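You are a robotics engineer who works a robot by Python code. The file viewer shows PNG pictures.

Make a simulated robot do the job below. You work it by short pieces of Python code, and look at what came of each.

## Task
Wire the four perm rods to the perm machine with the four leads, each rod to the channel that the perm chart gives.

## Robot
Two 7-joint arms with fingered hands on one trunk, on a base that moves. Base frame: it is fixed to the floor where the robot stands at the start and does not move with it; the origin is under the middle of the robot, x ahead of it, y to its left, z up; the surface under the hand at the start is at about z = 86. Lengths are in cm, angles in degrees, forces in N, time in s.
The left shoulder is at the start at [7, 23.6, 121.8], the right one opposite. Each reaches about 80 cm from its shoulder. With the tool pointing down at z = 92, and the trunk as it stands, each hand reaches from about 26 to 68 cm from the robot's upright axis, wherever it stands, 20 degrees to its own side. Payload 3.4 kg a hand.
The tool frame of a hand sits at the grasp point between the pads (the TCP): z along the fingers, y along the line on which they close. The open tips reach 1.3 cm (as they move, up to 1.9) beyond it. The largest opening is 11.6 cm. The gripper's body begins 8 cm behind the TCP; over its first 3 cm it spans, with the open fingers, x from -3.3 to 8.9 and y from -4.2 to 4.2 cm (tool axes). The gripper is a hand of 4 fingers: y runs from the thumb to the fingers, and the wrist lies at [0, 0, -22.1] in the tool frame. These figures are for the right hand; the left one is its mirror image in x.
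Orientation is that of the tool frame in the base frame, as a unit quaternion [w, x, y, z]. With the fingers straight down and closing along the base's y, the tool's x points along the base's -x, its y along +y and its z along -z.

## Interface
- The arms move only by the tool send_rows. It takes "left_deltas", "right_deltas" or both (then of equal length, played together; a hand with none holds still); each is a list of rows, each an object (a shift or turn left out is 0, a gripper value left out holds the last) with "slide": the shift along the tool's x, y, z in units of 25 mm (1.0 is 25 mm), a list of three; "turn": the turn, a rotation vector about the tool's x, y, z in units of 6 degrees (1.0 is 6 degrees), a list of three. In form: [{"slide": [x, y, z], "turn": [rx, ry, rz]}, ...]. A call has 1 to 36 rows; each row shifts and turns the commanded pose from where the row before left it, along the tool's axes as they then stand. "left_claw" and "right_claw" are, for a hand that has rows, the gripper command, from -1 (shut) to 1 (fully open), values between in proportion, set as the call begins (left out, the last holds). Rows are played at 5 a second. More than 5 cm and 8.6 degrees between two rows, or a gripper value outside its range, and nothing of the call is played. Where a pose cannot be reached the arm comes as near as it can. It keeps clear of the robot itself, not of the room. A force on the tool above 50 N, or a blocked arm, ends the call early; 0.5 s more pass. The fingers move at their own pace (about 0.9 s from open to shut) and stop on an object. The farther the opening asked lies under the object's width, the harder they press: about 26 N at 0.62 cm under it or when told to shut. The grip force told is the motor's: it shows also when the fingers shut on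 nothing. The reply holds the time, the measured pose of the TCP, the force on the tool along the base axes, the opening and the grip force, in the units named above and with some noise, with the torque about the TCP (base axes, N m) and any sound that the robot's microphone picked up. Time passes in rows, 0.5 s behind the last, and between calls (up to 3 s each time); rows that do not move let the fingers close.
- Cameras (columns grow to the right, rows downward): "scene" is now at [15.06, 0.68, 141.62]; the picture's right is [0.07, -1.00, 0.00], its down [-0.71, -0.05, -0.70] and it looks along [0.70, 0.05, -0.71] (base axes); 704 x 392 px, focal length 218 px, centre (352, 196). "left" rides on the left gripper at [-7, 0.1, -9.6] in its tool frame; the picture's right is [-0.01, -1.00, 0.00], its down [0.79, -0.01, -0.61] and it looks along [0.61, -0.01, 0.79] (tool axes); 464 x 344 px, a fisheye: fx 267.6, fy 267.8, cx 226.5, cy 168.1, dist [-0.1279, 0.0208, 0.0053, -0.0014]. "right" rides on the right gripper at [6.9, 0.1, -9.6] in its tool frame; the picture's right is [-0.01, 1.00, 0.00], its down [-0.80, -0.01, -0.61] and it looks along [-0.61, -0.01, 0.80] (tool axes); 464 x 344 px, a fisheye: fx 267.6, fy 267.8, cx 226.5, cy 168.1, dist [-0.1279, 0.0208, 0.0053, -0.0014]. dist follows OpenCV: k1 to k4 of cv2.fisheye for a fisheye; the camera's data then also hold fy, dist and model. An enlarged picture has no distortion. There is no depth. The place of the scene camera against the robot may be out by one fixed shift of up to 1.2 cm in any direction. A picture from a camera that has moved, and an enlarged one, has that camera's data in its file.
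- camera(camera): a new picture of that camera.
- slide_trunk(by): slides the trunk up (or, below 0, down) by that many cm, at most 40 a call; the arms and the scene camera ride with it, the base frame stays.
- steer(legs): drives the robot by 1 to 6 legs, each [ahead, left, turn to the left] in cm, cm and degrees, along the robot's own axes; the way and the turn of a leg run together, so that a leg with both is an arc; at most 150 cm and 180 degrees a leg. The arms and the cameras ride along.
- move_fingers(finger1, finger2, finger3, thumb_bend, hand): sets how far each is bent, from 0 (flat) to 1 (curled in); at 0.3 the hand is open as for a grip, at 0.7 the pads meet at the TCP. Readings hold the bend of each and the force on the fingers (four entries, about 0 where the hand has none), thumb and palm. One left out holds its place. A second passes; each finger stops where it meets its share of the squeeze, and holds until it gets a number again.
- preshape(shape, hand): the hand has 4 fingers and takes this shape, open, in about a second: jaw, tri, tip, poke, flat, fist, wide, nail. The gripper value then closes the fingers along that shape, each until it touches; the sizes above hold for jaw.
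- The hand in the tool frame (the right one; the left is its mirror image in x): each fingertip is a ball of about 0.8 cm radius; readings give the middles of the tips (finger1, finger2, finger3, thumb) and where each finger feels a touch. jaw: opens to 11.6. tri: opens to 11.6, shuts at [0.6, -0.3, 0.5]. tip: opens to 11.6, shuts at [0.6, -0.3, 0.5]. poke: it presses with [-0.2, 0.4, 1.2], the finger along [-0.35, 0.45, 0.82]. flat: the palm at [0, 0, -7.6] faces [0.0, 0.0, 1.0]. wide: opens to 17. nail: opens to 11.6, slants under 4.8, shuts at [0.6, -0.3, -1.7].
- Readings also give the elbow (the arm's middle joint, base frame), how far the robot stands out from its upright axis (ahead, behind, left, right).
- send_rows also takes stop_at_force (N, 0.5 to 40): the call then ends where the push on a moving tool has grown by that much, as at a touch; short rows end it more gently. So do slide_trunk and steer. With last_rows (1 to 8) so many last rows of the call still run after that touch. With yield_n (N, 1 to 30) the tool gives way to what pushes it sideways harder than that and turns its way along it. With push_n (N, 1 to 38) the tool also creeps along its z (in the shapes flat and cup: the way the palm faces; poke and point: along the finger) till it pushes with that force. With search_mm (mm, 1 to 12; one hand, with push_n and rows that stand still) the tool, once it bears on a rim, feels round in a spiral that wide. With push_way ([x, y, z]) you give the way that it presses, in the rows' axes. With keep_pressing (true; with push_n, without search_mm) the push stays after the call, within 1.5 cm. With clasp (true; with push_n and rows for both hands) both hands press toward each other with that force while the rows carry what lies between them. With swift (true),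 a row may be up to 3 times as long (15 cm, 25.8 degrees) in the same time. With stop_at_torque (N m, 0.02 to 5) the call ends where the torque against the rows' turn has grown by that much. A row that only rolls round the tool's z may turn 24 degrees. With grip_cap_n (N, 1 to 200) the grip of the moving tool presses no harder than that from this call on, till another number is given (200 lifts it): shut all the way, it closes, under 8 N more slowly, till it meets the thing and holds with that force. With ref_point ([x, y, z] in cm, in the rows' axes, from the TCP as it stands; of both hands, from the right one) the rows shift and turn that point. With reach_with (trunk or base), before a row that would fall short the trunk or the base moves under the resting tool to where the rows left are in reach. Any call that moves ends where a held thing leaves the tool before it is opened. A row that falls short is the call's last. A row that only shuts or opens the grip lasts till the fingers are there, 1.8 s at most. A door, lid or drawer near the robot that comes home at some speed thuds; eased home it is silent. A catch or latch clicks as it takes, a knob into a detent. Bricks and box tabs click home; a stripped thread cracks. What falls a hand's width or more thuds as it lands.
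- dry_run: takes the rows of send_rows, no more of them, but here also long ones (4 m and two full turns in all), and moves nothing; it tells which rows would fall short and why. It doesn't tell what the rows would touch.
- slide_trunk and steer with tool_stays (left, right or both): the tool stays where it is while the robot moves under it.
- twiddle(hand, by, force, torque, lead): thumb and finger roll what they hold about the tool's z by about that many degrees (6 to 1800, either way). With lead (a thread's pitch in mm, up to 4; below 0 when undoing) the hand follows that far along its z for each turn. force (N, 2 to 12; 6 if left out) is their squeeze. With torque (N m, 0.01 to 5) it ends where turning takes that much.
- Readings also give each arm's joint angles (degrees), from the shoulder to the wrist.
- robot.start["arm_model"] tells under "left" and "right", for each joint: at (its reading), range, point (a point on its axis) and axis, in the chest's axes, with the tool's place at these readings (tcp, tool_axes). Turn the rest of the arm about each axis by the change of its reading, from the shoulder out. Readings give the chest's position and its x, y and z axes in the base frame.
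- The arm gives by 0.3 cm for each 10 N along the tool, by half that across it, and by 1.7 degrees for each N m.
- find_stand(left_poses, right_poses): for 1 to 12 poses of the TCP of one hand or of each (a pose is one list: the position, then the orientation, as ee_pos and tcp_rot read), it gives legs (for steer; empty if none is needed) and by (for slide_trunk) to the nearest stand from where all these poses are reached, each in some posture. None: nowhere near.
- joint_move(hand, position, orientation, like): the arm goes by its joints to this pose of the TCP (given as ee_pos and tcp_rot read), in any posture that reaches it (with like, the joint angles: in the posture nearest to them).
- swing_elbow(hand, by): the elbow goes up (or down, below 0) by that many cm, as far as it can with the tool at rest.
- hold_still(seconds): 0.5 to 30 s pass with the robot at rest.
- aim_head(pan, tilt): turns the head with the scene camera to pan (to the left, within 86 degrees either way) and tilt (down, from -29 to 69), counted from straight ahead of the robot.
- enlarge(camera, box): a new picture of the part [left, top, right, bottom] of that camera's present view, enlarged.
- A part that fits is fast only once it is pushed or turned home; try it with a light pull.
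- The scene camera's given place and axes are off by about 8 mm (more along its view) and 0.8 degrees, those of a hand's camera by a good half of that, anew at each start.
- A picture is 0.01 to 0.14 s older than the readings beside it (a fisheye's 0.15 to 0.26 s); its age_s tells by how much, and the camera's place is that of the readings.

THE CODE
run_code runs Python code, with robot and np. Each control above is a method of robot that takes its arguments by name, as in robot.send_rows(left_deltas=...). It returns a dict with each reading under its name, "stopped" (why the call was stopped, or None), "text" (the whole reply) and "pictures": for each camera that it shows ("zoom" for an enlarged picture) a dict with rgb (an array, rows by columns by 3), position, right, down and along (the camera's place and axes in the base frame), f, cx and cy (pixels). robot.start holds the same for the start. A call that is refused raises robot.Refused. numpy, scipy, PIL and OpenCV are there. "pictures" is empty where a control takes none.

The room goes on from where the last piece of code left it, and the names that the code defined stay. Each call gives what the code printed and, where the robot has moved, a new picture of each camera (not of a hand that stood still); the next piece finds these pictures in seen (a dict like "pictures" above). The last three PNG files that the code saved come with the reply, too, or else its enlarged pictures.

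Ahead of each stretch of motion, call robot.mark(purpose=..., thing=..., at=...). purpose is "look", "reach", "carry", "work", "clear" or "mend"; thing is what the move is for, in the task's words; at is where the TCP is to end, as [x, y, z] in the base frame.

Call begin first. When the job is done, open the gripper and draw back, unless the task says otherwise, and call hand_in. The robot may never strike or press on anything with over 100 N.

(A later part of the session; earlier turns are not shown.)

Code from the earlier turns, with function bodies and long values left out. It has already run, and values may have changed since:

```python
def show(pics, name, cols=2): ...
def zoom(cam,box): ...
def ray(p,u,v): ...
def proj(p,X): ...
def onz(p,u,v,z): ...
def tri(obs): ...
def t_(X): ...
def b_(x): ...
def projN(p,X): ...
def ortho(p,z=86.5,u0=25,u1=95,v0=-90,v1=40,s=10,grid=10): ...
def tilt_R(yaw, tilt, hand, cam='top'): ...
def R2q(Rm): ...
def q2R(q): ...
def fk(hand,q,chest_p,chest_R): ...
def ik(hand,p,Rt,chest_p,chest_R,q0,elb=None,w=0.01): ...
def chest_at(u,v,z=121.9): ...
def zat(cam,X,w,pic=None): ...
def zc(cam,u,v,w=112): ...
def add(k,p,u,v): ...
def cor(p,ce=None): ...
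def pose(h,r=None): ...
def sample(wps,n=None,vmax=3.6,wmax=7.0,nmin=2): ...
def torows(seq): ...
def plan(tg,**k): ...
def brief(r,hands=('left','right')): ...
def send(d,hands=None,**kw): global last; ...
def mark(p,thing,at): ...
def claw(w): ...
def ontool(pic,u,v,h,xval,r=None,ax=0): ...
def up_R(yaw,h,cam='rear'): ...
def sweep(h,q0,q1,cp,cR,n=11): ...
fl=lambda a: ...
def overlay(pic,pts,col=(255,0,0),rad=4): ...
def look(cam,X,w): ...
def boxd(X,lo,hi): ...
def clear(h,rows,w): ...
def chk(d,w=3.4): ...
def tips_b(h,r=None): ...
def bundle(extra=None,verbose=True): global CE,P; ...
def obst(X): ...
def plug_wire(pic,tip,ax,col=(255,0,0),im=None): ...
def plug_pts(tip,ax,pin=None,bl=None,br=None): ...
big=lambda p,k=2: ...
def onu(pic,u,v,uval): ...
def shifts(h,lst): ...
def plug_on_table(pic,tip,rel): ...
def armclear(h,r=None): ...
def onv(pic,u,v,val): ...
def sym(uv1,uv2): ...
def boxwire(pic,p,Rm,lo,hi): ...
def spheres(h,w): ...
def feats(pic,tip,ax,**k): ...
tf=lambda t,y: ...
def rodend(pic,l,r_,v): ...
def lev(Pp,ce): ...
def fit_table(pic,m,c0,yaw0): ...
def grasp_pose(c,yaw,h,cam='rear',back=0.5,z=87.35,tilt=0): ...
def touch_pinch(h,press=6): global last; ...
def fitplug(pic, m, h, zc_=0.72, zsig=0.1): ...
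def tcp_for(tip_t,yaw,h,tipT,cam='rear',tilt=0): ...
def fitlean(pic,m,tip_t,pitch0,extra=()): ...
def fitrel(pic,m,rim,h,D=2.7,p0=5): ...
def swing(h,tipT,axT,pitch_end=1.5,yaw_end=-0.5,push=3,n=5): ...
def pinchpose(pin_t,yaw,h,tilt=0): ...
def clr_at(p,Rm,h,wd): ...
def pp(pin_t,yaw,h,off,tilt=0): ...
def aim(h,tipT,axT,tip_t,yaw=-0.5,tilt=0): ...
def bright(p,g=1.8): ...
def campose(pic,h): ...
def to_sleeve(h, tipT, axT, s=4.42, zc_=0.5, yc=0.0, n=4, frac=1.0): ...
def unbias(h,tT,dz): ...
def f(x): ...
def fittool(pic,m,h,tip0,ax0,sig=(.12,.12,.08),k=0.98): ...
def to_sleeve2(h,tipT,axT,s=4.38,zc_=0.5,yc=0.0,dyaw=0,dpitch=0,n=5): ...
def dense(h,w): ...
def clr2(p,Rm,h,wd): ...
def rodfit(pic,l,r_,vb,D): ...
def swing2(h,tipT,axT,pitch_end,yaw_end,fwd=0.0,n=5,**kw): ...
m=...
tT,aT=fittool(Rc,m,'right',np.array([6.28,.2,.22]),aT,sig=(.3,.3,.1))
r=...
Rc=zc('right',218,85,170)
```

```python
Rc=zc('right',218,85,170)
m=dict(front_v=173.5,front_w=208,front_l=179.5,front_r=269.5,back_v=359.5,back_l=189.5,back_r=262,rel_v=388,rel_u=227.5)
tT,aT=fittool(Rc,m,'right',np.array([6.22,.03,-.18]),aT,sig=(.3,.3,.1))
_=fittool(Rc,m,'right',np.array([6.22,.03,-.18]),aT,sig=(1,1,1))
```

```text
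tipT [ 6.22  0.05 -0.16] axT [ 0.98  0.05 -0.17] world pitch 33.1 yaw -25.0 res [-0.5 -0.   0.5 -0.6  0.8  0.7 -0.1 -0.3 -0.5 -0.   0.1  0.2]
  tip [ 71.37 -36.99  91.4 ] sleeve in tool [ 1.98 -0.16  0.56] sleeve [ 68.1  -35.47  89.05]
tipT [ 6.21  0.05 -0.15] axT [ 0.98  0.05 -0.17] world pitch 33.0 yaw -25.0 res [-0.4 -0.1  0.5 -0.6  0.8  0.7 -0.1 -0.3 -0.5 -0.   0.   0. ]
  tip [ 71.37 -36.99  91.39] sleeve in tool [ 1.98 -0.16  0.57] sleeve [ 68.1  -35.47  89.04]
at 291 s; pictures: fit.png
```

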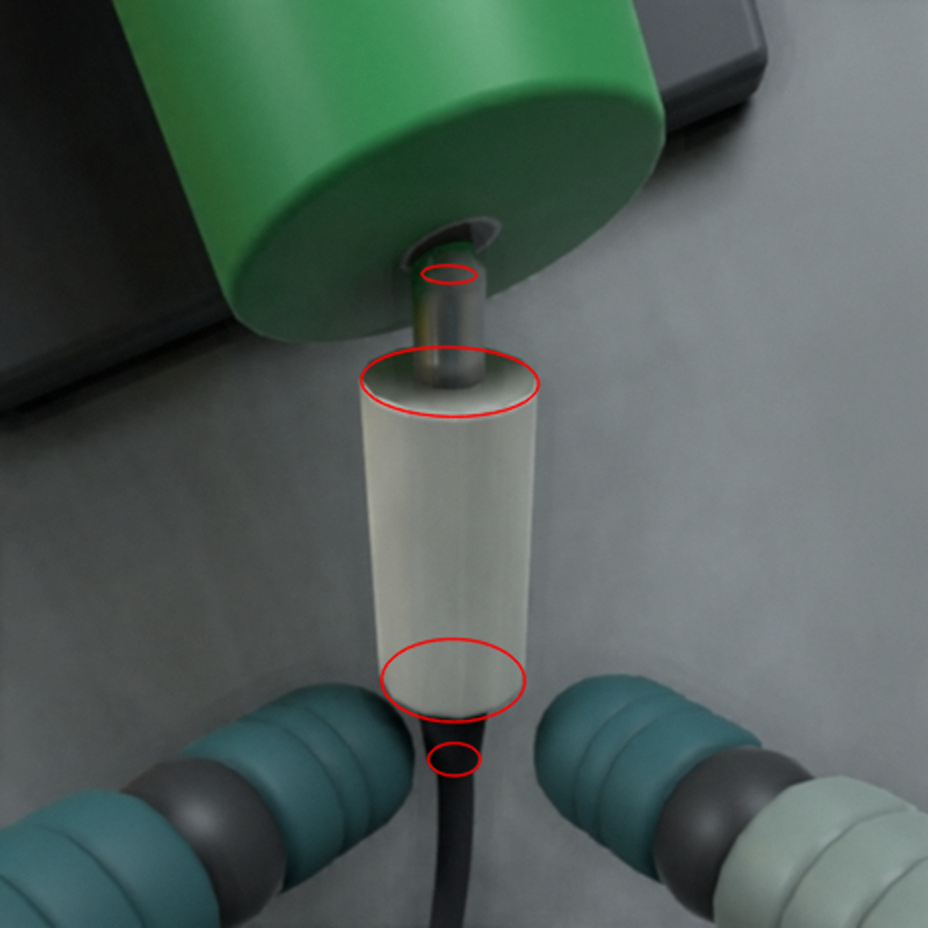

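```python
r=send({'right_deltas':[{'slide':fl(np.array([0,-.05,.065])/2.5)}]*2})
Rb=zc('right',218,85,170)
last=r=robot.move_fingers(finger1=0.695,thumb_bend=0.695,hand='right');brief(r,['right'])
Rc=zc('right',218,85,170);show([big(Rb,2)],'a.png',1);show([big(Rc,2)],'b.png',1)
```

```text
t 291.3 stopped None
right tcp [ 66.35 -34.79  88.65] z [ 0.39 -0.1  -0.92] y [-0.34 -0.94 -0.05] F [1.46 0.23 0.5 ] T [ 0.02  0.02 -0.01] w 1.26 grip 0.0
   tips [[1.92, 1.37, 0.46], [-1.98, 2.05, 0.5], [-1.91, -2.07, 0.49], [1.84, -1.44, 0.44]] ff [0.1, 0.0, 0.0, 0.1, 0.0, 0.1] bend [0.66, 0.61, 0.61, 0.65]
   q [73.8, 49.7, -112.3, 95.9, -135.0, 51.1, 0.5] elbow [ 39.98 -51.05 125.97]
  | right joints allow a turn about the tool's z of: [210.0, -190.0]
  | chest position: [16.59, -2.7, 132.57]
  | stops so far: 1, the hardest at 54 N
t 292.6 stopped None
right tcp [ 66.33 -34.78  88.65] z [ 0.39 -0.1  -0.92] y [-0.34 -0.94 -0.05] F [-0.88  0.52  0.6 ] T [ 0.02  0.02 -0.01] w 0.39 grip 1.9
   tips [[1.86, 1.01, 0.52], [-1.98, 2.05, 0.5], [-1.91, -2.07, 0.49], [1.9, -0.92, 0.33]] ff [1.5, 0.0, 0.0, 0.0, 1.6, 0.0] bend [0.69, 0.61, 0.61, 0.68]
   q [73.8, 49.7, -112.3, 95.9, -135.0, 51.1, 0.5] elbow [ 39.98 -51.05 125.97]
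  | left_mean force: [-0.28, 0.16, -0.09]
  | right_mean force: [-0.15, 0.08, 0.33]
  | right_touch: [[1.84, 0.35, 0.3], -, -, [1.99, -0.33, 0.33]]
  | chest position: [16.58, -2.7, 132.57]
  | stops so far: 1, the hardest at 54 N
at 293 s; pictures: scene, right, a.png, b.png
```

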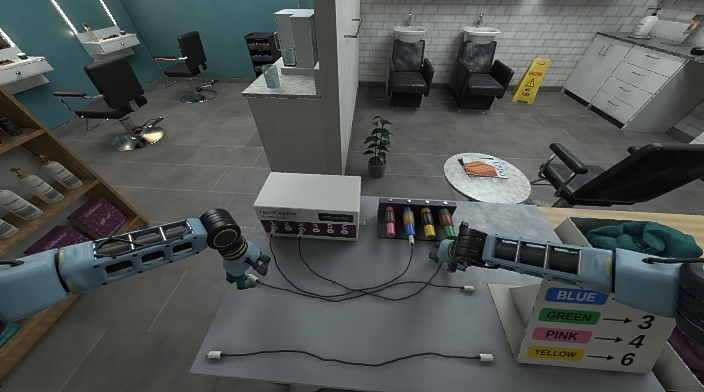

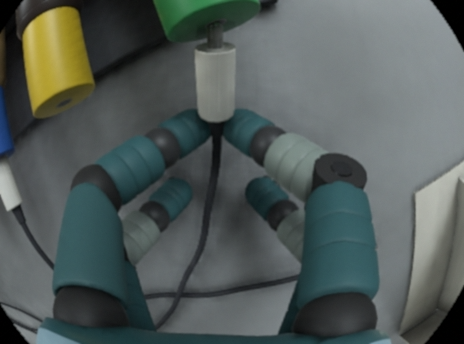

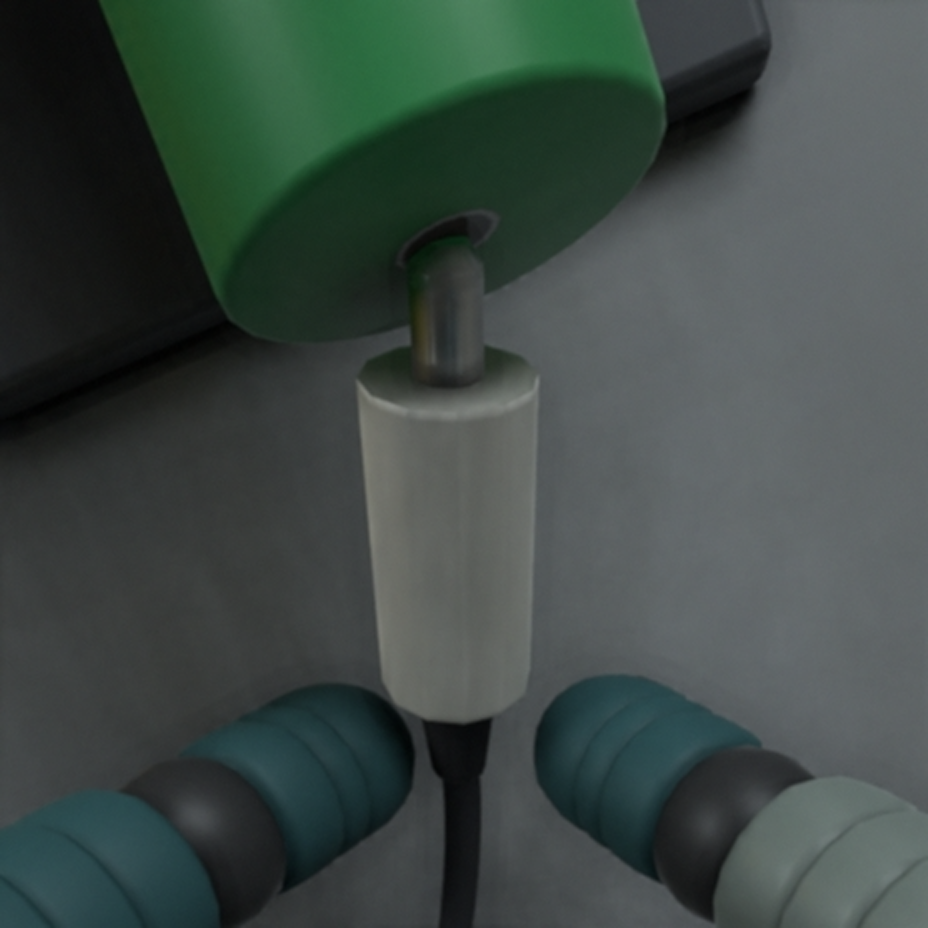

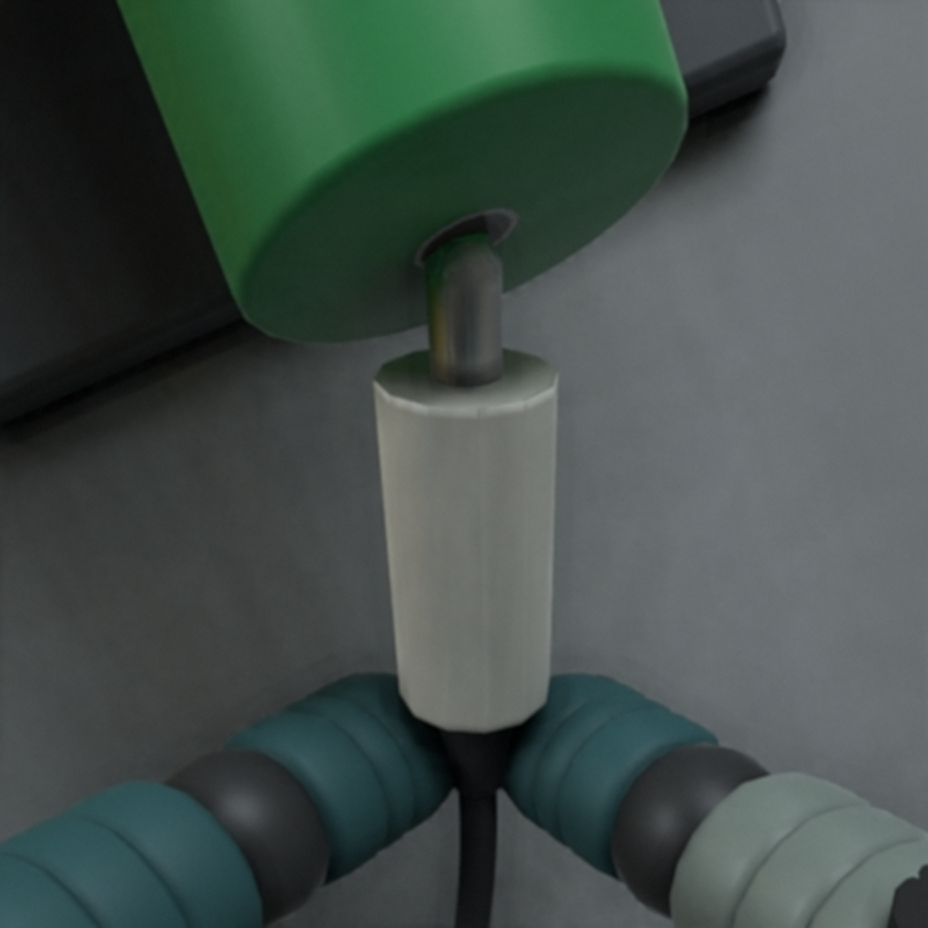

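```python
last=r=robot.move_fingers(finger1=0.71,thumb_bend=0.705,hand='right');brief(r,['right'])
Rc=zc('right',218,85,170);show([big(Rc,2)],'b.png',1)
```

```text
t 293.7 stopped None
right tcp [ 66.24 -34.76  88.64] z [ 0.39 -0.1  -0.92] y [-0.34 -0.94 -0.05] F [ 0.69 -0.14  0.3 ] T [-0.   -0.04  0.  ] w 0.01 grip 0.1
   tips [[1.91, 0.47, 0.3], [-1.98, 2.05, 0.5], [-1.91, -2.07, 0.49], [1.9, -0.92, 0.33]] ff [0.0, 0.0, 0.0, 0.0, 0.0, 0.1] bend [0.72, 0.61, 0.61, 0.69]
   q [73.8, 49.9, -112.3, 95.9, -135.0, 51.1, 0.4] elbow [ 40.17 -51.12 126.25]
  | left_mean force: [0.03, 0.09, -0.18]
  | right_mean force: [-0.36, 0.12, -0.01]
  | chest position: [16.6, -2.7, 132.57]
  | stops so far: 1, the hardest at 54 N
at 294 s; pictures: scene, right, b.png
```

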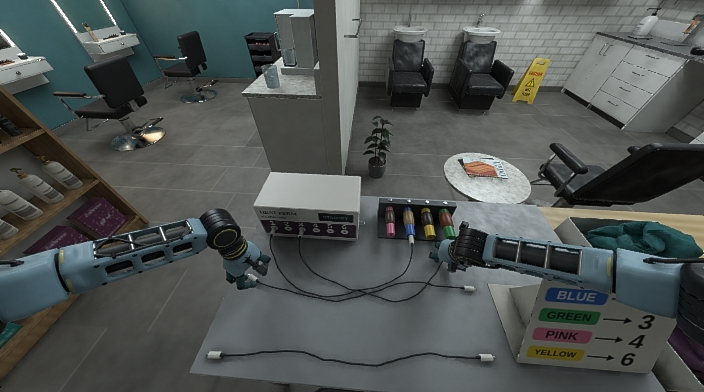

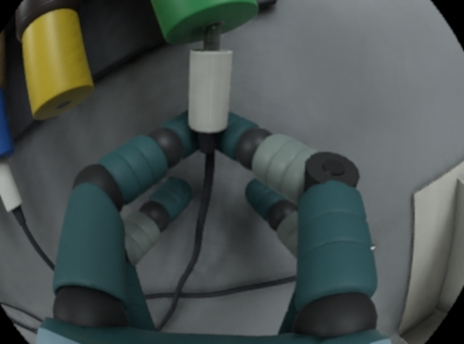

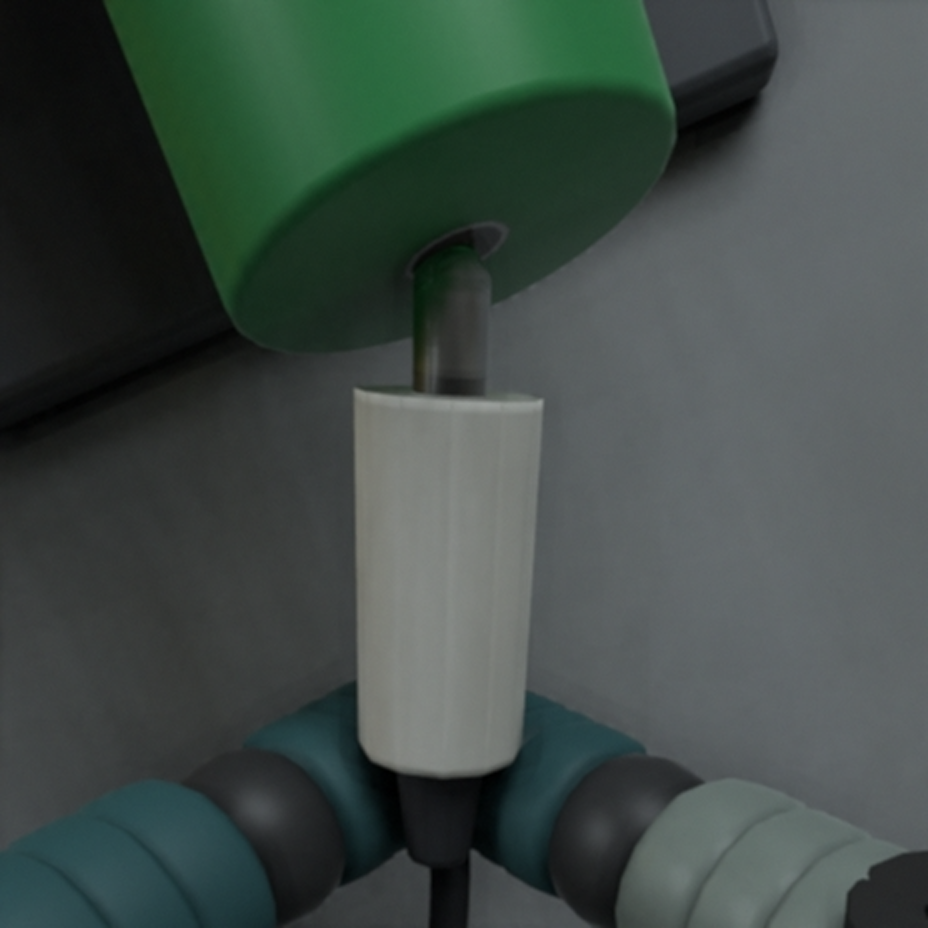

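```python
Rc=zc('right',218,85,170)
m=dict(front_v=193,front_w=201,front_l=177,front_r=272,back_v=390,back_l=179,back_r=261.5,rel_v=434,rel_u=218)
tT,aT=fittool(Rc,m,'right',np.array([6.2,.1,-.3]),np.array([1,.05,.1]),sig=(.3,.3,.15))
Re=zc('right',208,200,130);show([big(bright(Re,1.5),2)],'b.png',1)
S3=look('scene',b_((63.5,-33.5,88.5)),60);show([big(bright(S3,1.5),2)],'a.png',1)
```

```text
tipT [ 6.25  0.11 -0.45] axT [0.98 0.07 0.16] world pitch 14.4 yaw -25.2 res [ 0.1 -0.2  0.5 -0.3 -0.   0.3 -1.1  0.1  0.6  0.2  0.  -1. ]
  tip [ 71.42 -36.91  91.75] sleeve in tool [ 2.02 -0.22 -1.12] sleeve [ 67.65 -35.14  90.68]
at 294 s; pictures: fit.png, b.png, a.png
```

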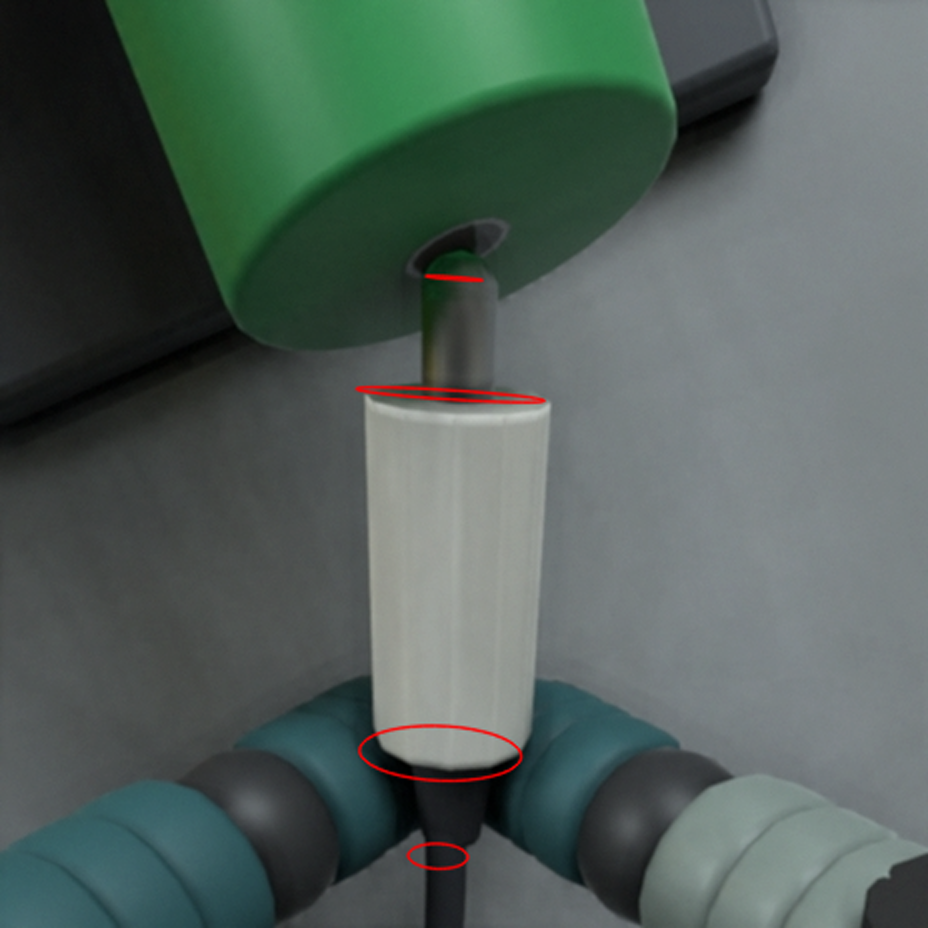

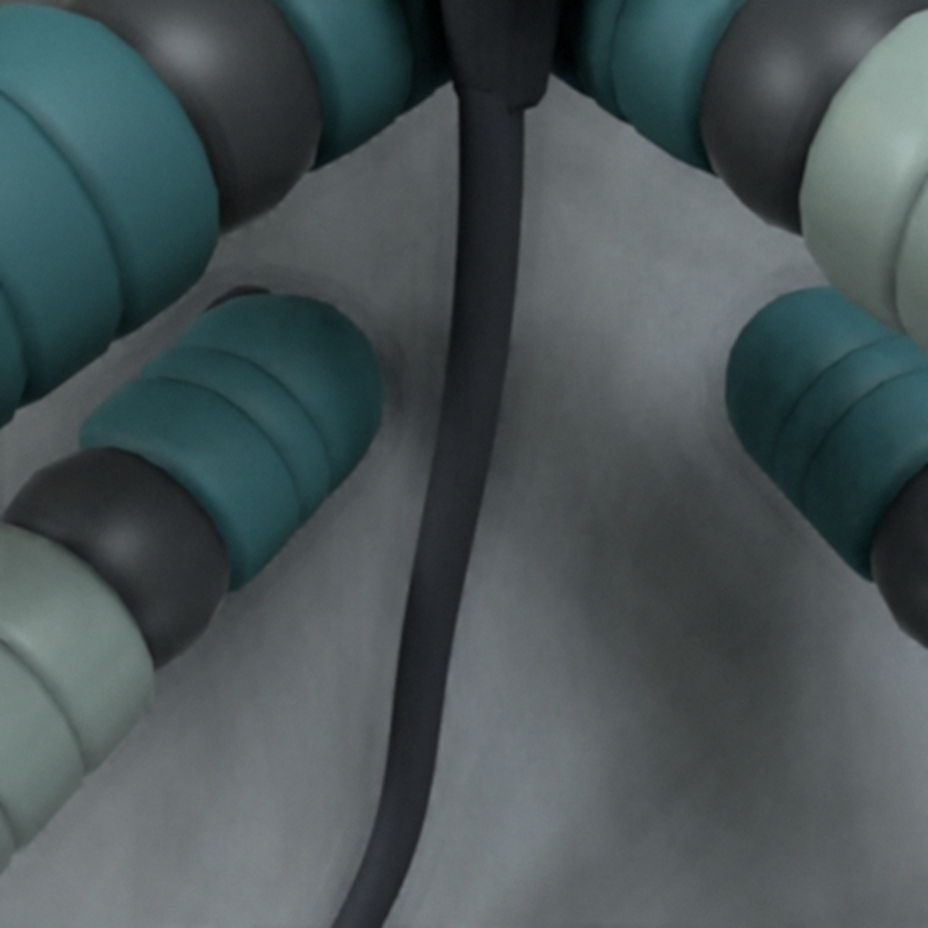

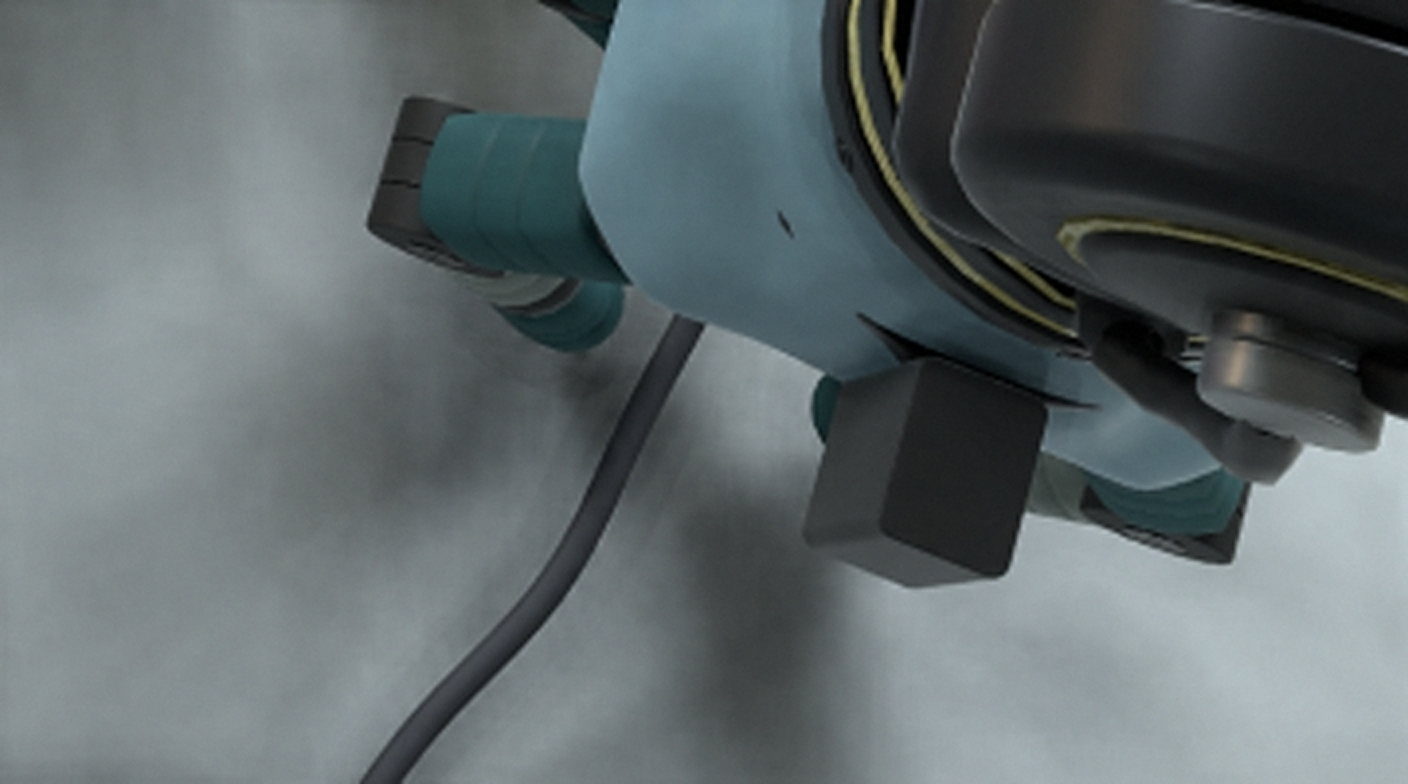

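```python
Rc=zc('right',218,85,170)
m=dict(front_v=191.5,front_w=207,front_l=182,front_r=275.5,back_v=384.5,back_l=187,back_r=266,rel_v=424,rel_u=226)
tT,aT=fittool(Rc,m,'right',np.array([6.2,.15,-.3]),np.array([1,.05,.1]),sig=(.3,.3,.1))
mark('mend','lead plug at the green rod',pose('right')[0]+b_((-.4,-1.3,.9)))
r=send({'right_deltas':[{'slide':fl(aT*.07/2.5)}]*4},stop_at_force=2.0)
Rc=zc('right',218,85,170);show([big(Rc,2)],'b.png',1)
```

```text
tipT [ 6.2   0.14 -0.36] axT [1.   0.06 0.06] world pitch 19.9 yaw -24.7 res [ 0.1 -0.4  0.7 -0.6  0.6  0.6 -0.8 -0.3  0.1  0.  -0.  -0.6]
  tip [ 71.4  -36.94  91.64] sleeve in tool [ 1.92 -0.12 -0.62] sleeve [ 67.72 -35.25  90.18]
t 295.1 stopped None
right tcp [ 66.54 -34.83  88.73] z [ 0.39 -0.1  -0.92] y [-0.34 -0.94 -0.05] F [ 0.85  0.02 -0.1 ] T [-0.01 -0.02 -0.01] w 0.01 grip 0.7
   tips [[1.85, 0.59, 0.29], [-1.98, 2.05, 0.5], [-1.91, -2.07, 0.49], [1.91, -0.96, 0.5]] ff [0.1, 0.1, 0.0, 0.1, 0.2, 0.0] bend [0.71, 0.61, 0.61, 0.69]
   q [75.8, 49.4, -114.4, 95.8, -134.0, 50.4, 0.9] elbow [ 40.14 -50.88 126.17]
  | right joints allow a turn about the tool's z of: [210.0, -190.0]
  | chest position: [16.62, -2.81, 132.41]
  | stops so far: 1, the hardest at 54 N
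at 295 s; pictures: scene, fit.png, b.png
```

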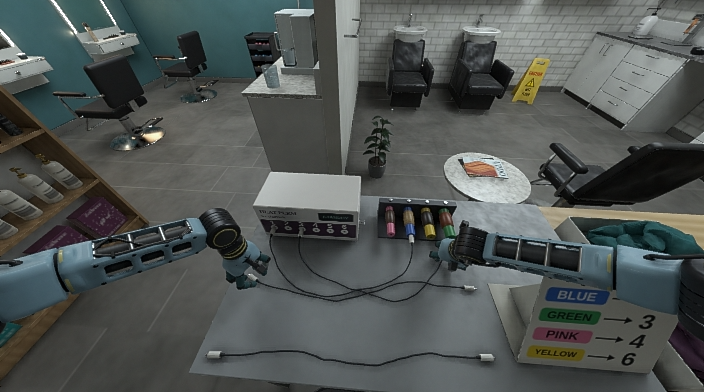

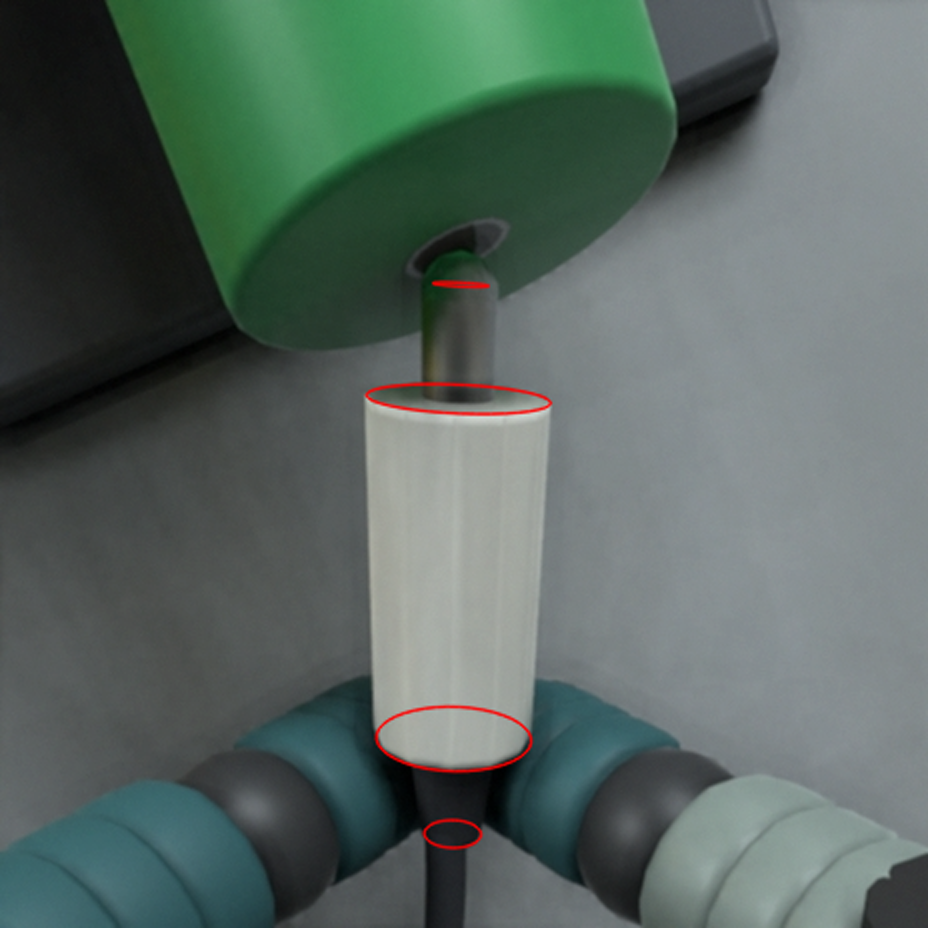

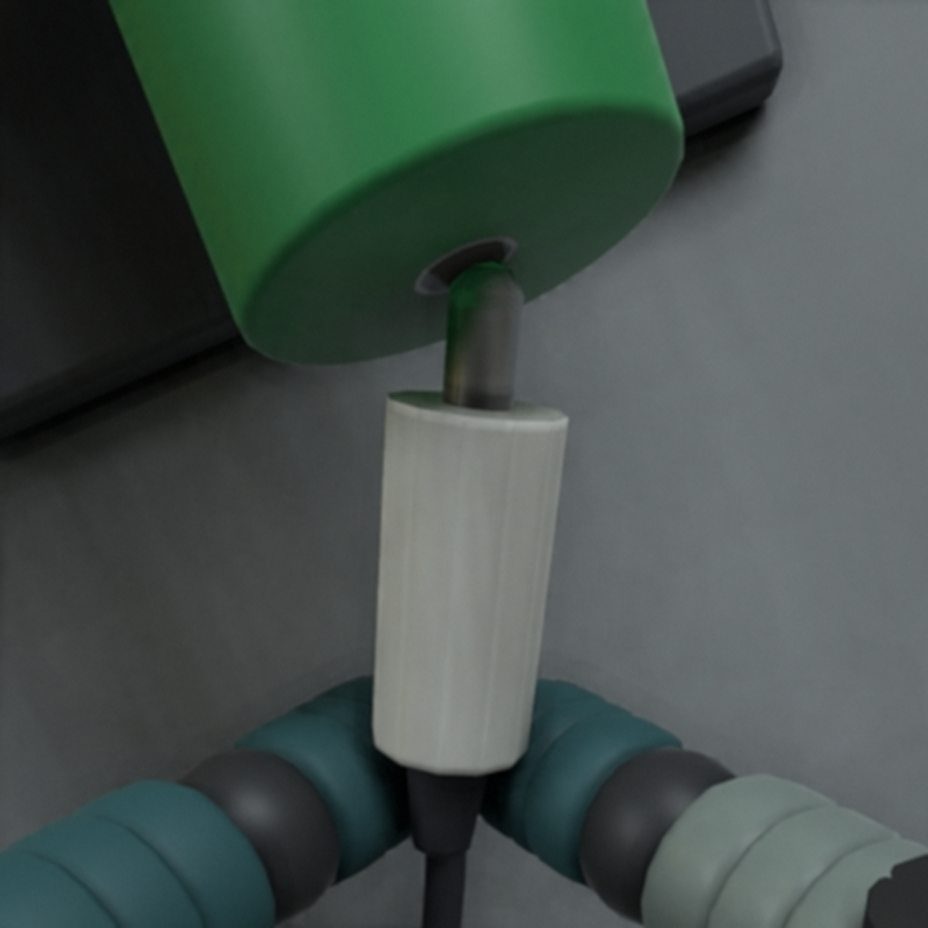

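```python
Ra=zc('right',218,45,60);show([big(bright(Ra,1.6),2)],'b.png',1)
Rc=zc('right',218,85,170)
m=dict(front_v=195.5,front_w=213.5,front_l=193.5,front_r=284.5,back_v=387,back_l=186,back_r=264,rel_v=427,rel_u=220)
tT,aT=fittool(Rc,m,'right',np.array([6.15,.3,-.3]),np.array([1,.1,.1]),sig=(.3,.3,.1))
```

```text
tipT [ 6.13  0.36 -0.29] axT [0.99 0.13 0.07] world pitch 18.7 yaw -28.7 res [ 0.  -0.4  0.3 -0.1  0.9  0.1 -0.9 -0.5  0.6 -0.1  0.2  0.1]
  tip [ 71.39 -37.07  91.5 ] sleeve in tool [ 1.88 -0.19 -0.61] sleeve [ 67.82 -35.11  90.12]
at 295 s; pictures: b.png, fit.png
```

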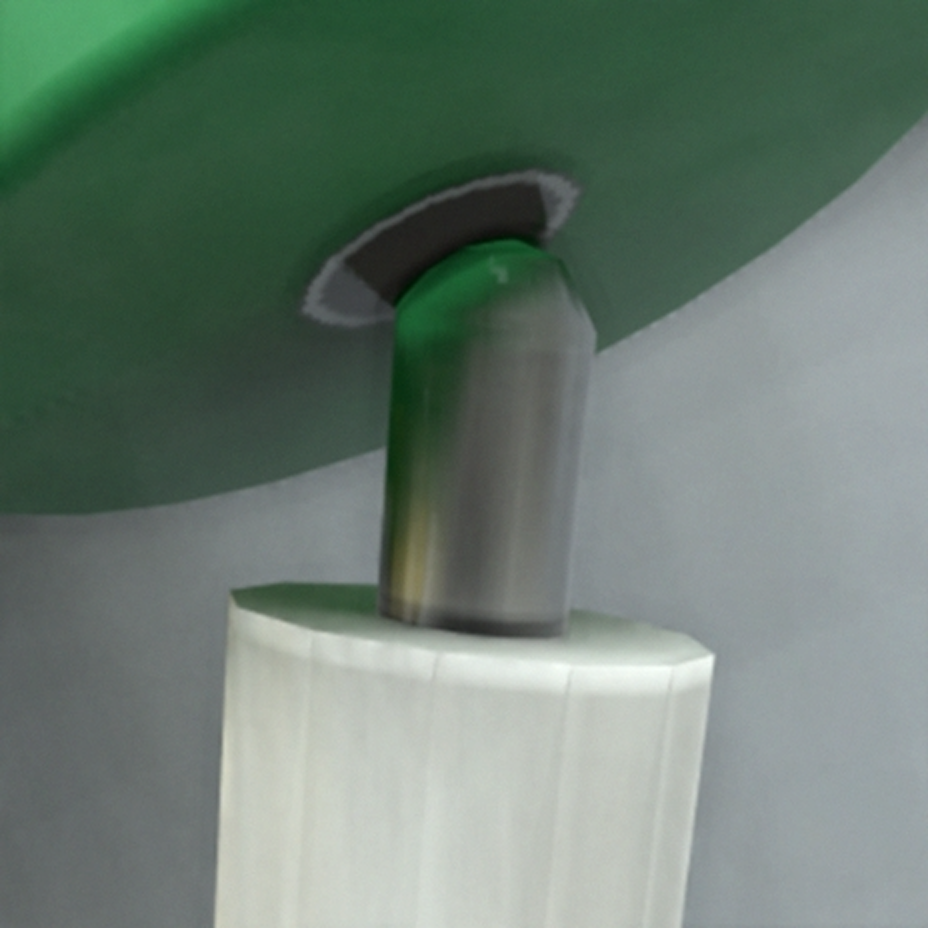

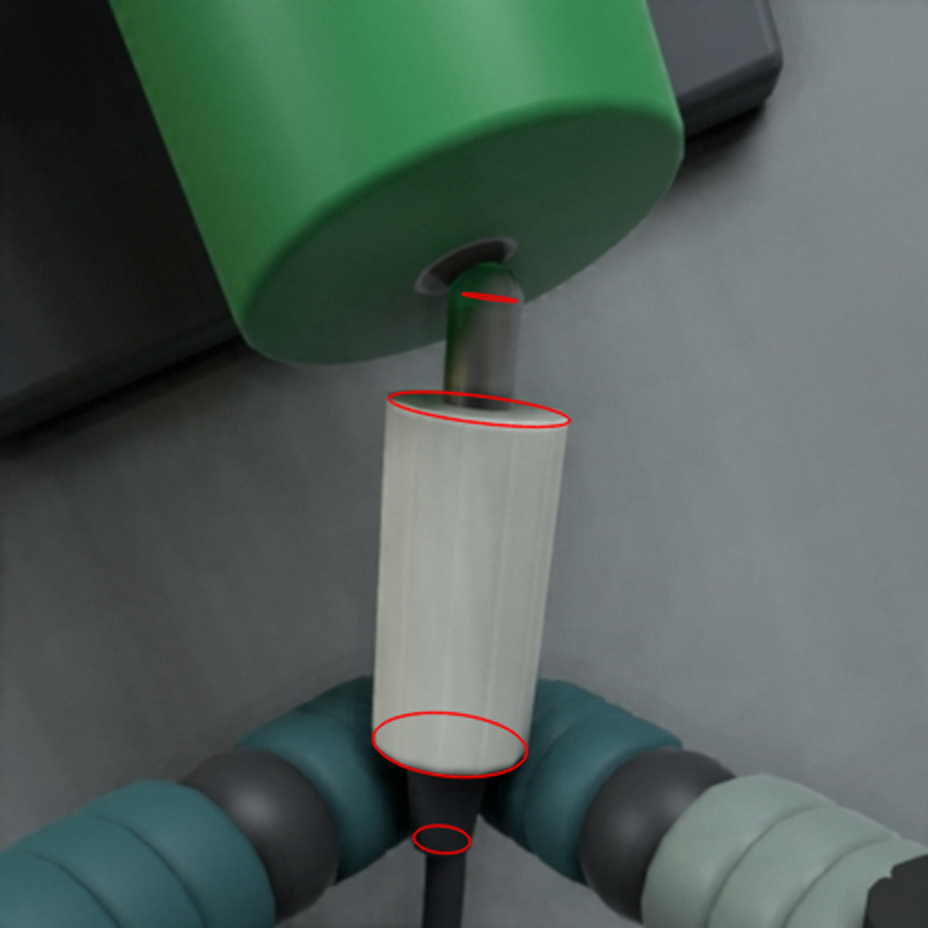

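```python
r=swing2('right',tT-aT*.22,aT,7,-8,fwd=.2,n=7)
Rc=zc('right',218,85,170);show([big(Rc,2)],'b.png',1)
```

```text
swing [  3.08 -12.5  -19.46]
t 297.0 stopped None
right tcp [ 65.8  -36.64  90.03] z [ 0.2  -0.01 -0.98] y [-0.01 -1.    0.01] F [ 0.13  0.06 -0.1 ] T [-0.03  0.    0.01] w 0.02 grip 0.0
   tips [[1.91, 0.6, 0.37], [-1.98, 2.05, 0.5], [-1.91, -2.07, 0.49], [2.01, -0.88, 0.34]] ff [0.0, 0.1, 0.0, 0.0, 0.4, 0.0] bend [0.71, 0.61, 0.61, 0.68]
   q [81.1, 50.9, -115.4, 89.8, -107.1, 50.1, -41.1] elbow [ 39.98 -51.41 127.95]
  | right_touch: [-, -, -, [2.34, -0.75, -0.46]]
  | right joints allow a turn about the tool's z of: [220.0, -130.0]
  | chest position: [16.64, -2.8, 132.41]
  | stops so far: 1, the hardest at 54 N
at 297 s; pictures: scene, right, b.png
```

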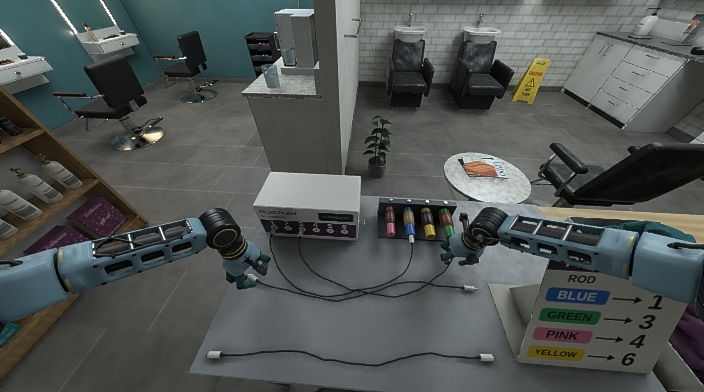

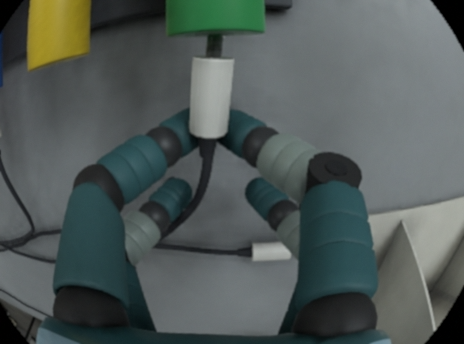

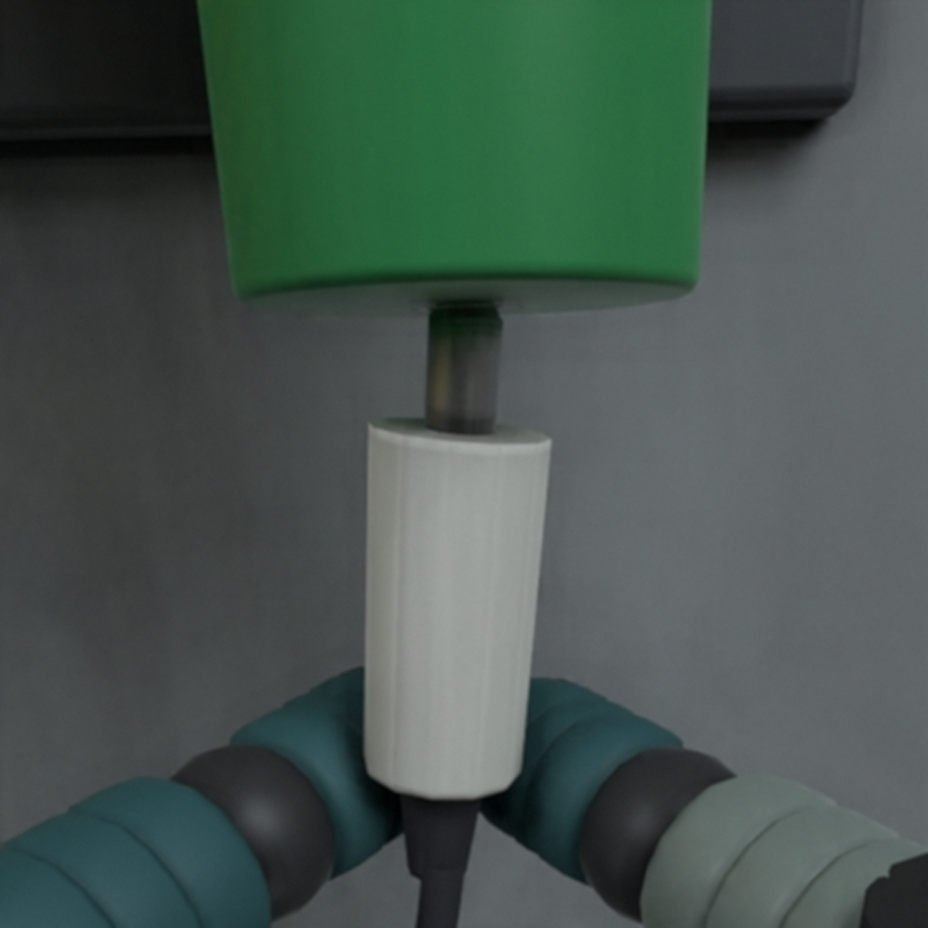

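```python
Rc=zc('right',218,85,170)
m=dict(front_v=208.5,front_w=222,front_l=184,front_r=276,back_v=400,back_l=182.5,back_r=261.5,rel_v=439,rel_u=218)
tT,aT=fittool(Rc,m,'right',np.array([5.95,.2,-.3]),np.array([1,.1,.1]),sig=(.3,.3,.1))
Re=zc('right',200,200,130);show([big(bright(Re,1.5),2)],'b.png',1)
S3=look('scene',b_((63,-35,89.5)),60);show([big(bright(S3,1.5),2)],'a.png',1)
```

```text
tipT [ 5.95  0.2  -0.36] axT [0.99 0.1  0.12] world pitch 4.6 yaw -6.5 res [-0.1 -0.   0.6 -0.4 -0.3 -0.1 -1.1  0.4  1.   0.  -0.  -0.6]
  tip [ 71.66 -36.92  91.46] sleeve in tool [ 1.71 -0.23 -0.87] sleeve [ 67.4  -36.44  91.12]
at 297 s; pictures: fit.png, b.png, a.png
```

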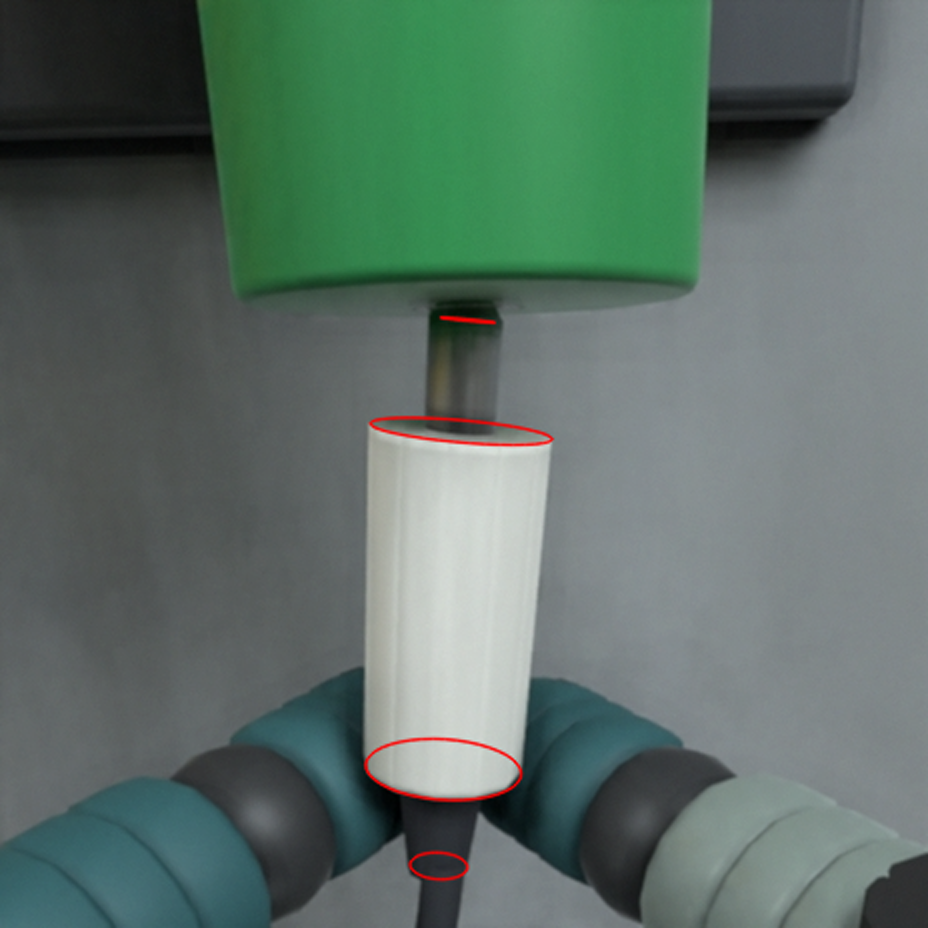

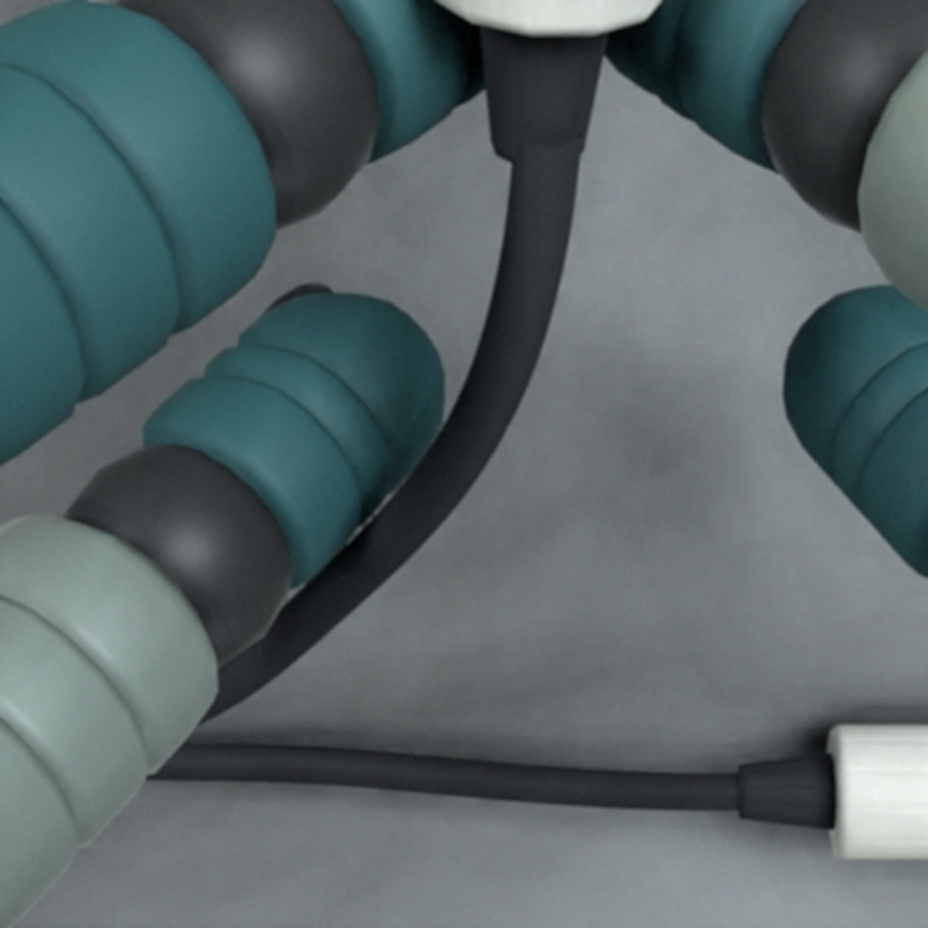

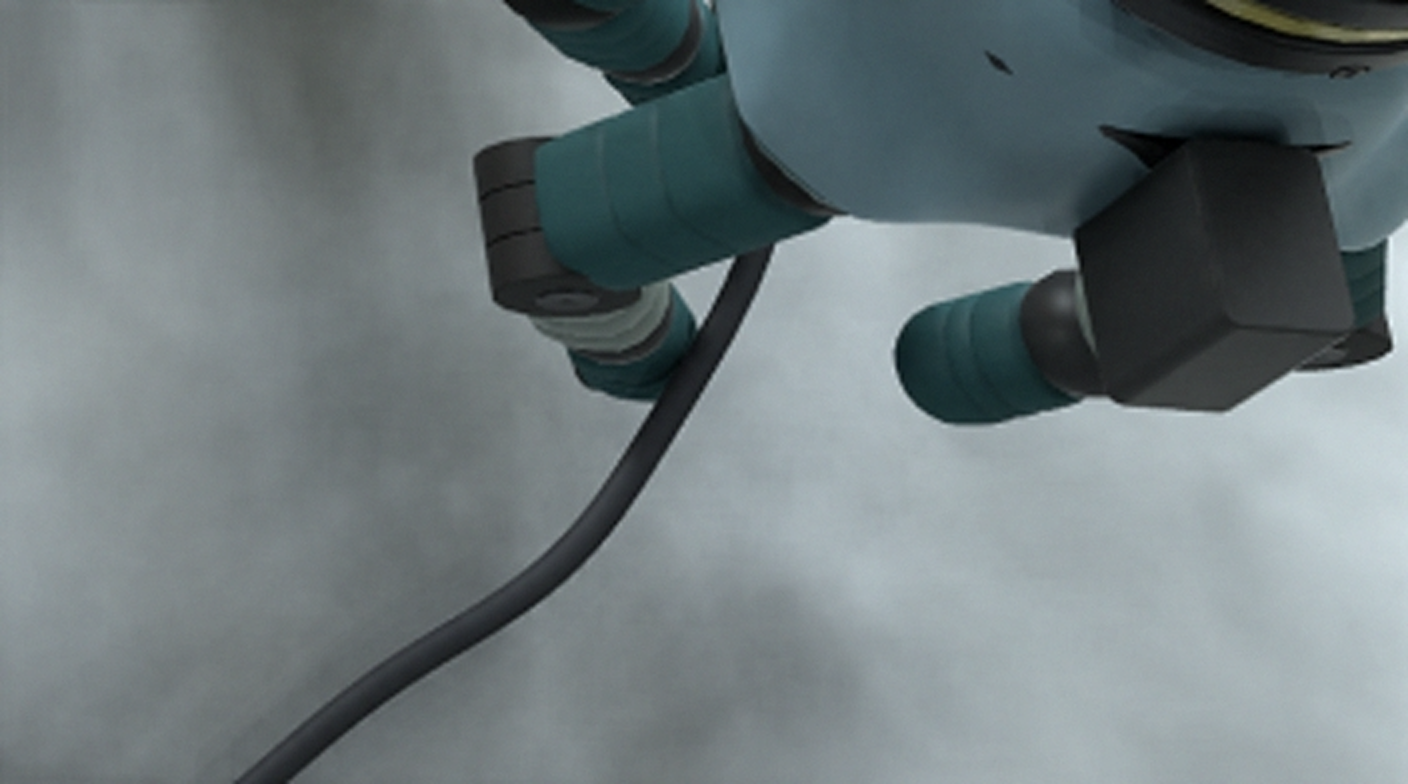

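```python
r=send({'right_deltas':[{'turn':[0,0,k*16/6]} for k in(.2,.3,.3,.2)]},ref_point=[2.1,-.15,-.6])
Rb=zc('right',210,150,260)
last=r=robot.move_fingers(finger2=0.70,finger3=0.70,hand='right');brief(r,['right'])
Rc=zc('right',210,150,260);show([big(bright(Rb,1.3),2)],'a.png',1);show([big(bright(Rc,1.3),2)],'b.png',1)
```

```text
t 298.4 stopped None
right tcp [ 65.76 -36.16  90.14] z [ 0.19 -0.01 -0.98] y [-0.28 -0.96 -0.05] F [-0.38 -0.18 -0.4 ] T [0.02 0.03 0.  ] w 0.0 grip 0.1
   tips [[1.91, 0.6, 0.37], [-1.98, 2.05, 0.5], [-1.91, -2.07, 0.49], [1.85, -0.8, 0.38]] ff [0.1, 0.0, 0.0, 0.1, 0.0, 0.0] bend [0.71, 0.61, 0.61, 0.69]
   q [79.7, 50.7, -113.3, 89.8, -107.6, 51.2, -25.1] elbow [ 40.34 -51.16 128.03]
  | right joints allow a turn about the tool's z of: [200.0, -150.0]
  | chest position: [16.62, -2.8, 132.41]
  | stops so far: 1, the hardest at 54 N
t 299.4 stopped None
right tcp [ 65.77 -36.15  90.13] z [ 0.2  -0.01 -0.98] y [-0.28 -0.96 -0.05] F [-0.03  0.22 -1.  ] T [-0.   -0.03 -0.01] w 0.0 grip 0.1
   tips [[1.91, 0.6, 0.37], [-1.93, 0.81, 0.51], [-1.9, -0.82, 0.47], [1.81, -0.88, 0.52]] ff [0.0, 0.0, 0.0, 0.0, 0.0, 0.0] bend [0.71, 0.7, 0.7, 0.7]
   q [79.7, 50.7, -113.3, 89.7, -107.6, 51.2, -25.2] elbow [ 40.34 -51.16 128.03]
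  | left_mean force: [-0.25, 0.08, -0.09]
  | right_mean force: [0.14, 0.28, -0.13]
  | chest position: [16.63, -2.8, 132.41]
  | stops so far: 1, the hardest at 54 N
at 299 s; pictures: scene, right, a.png, b.png
```

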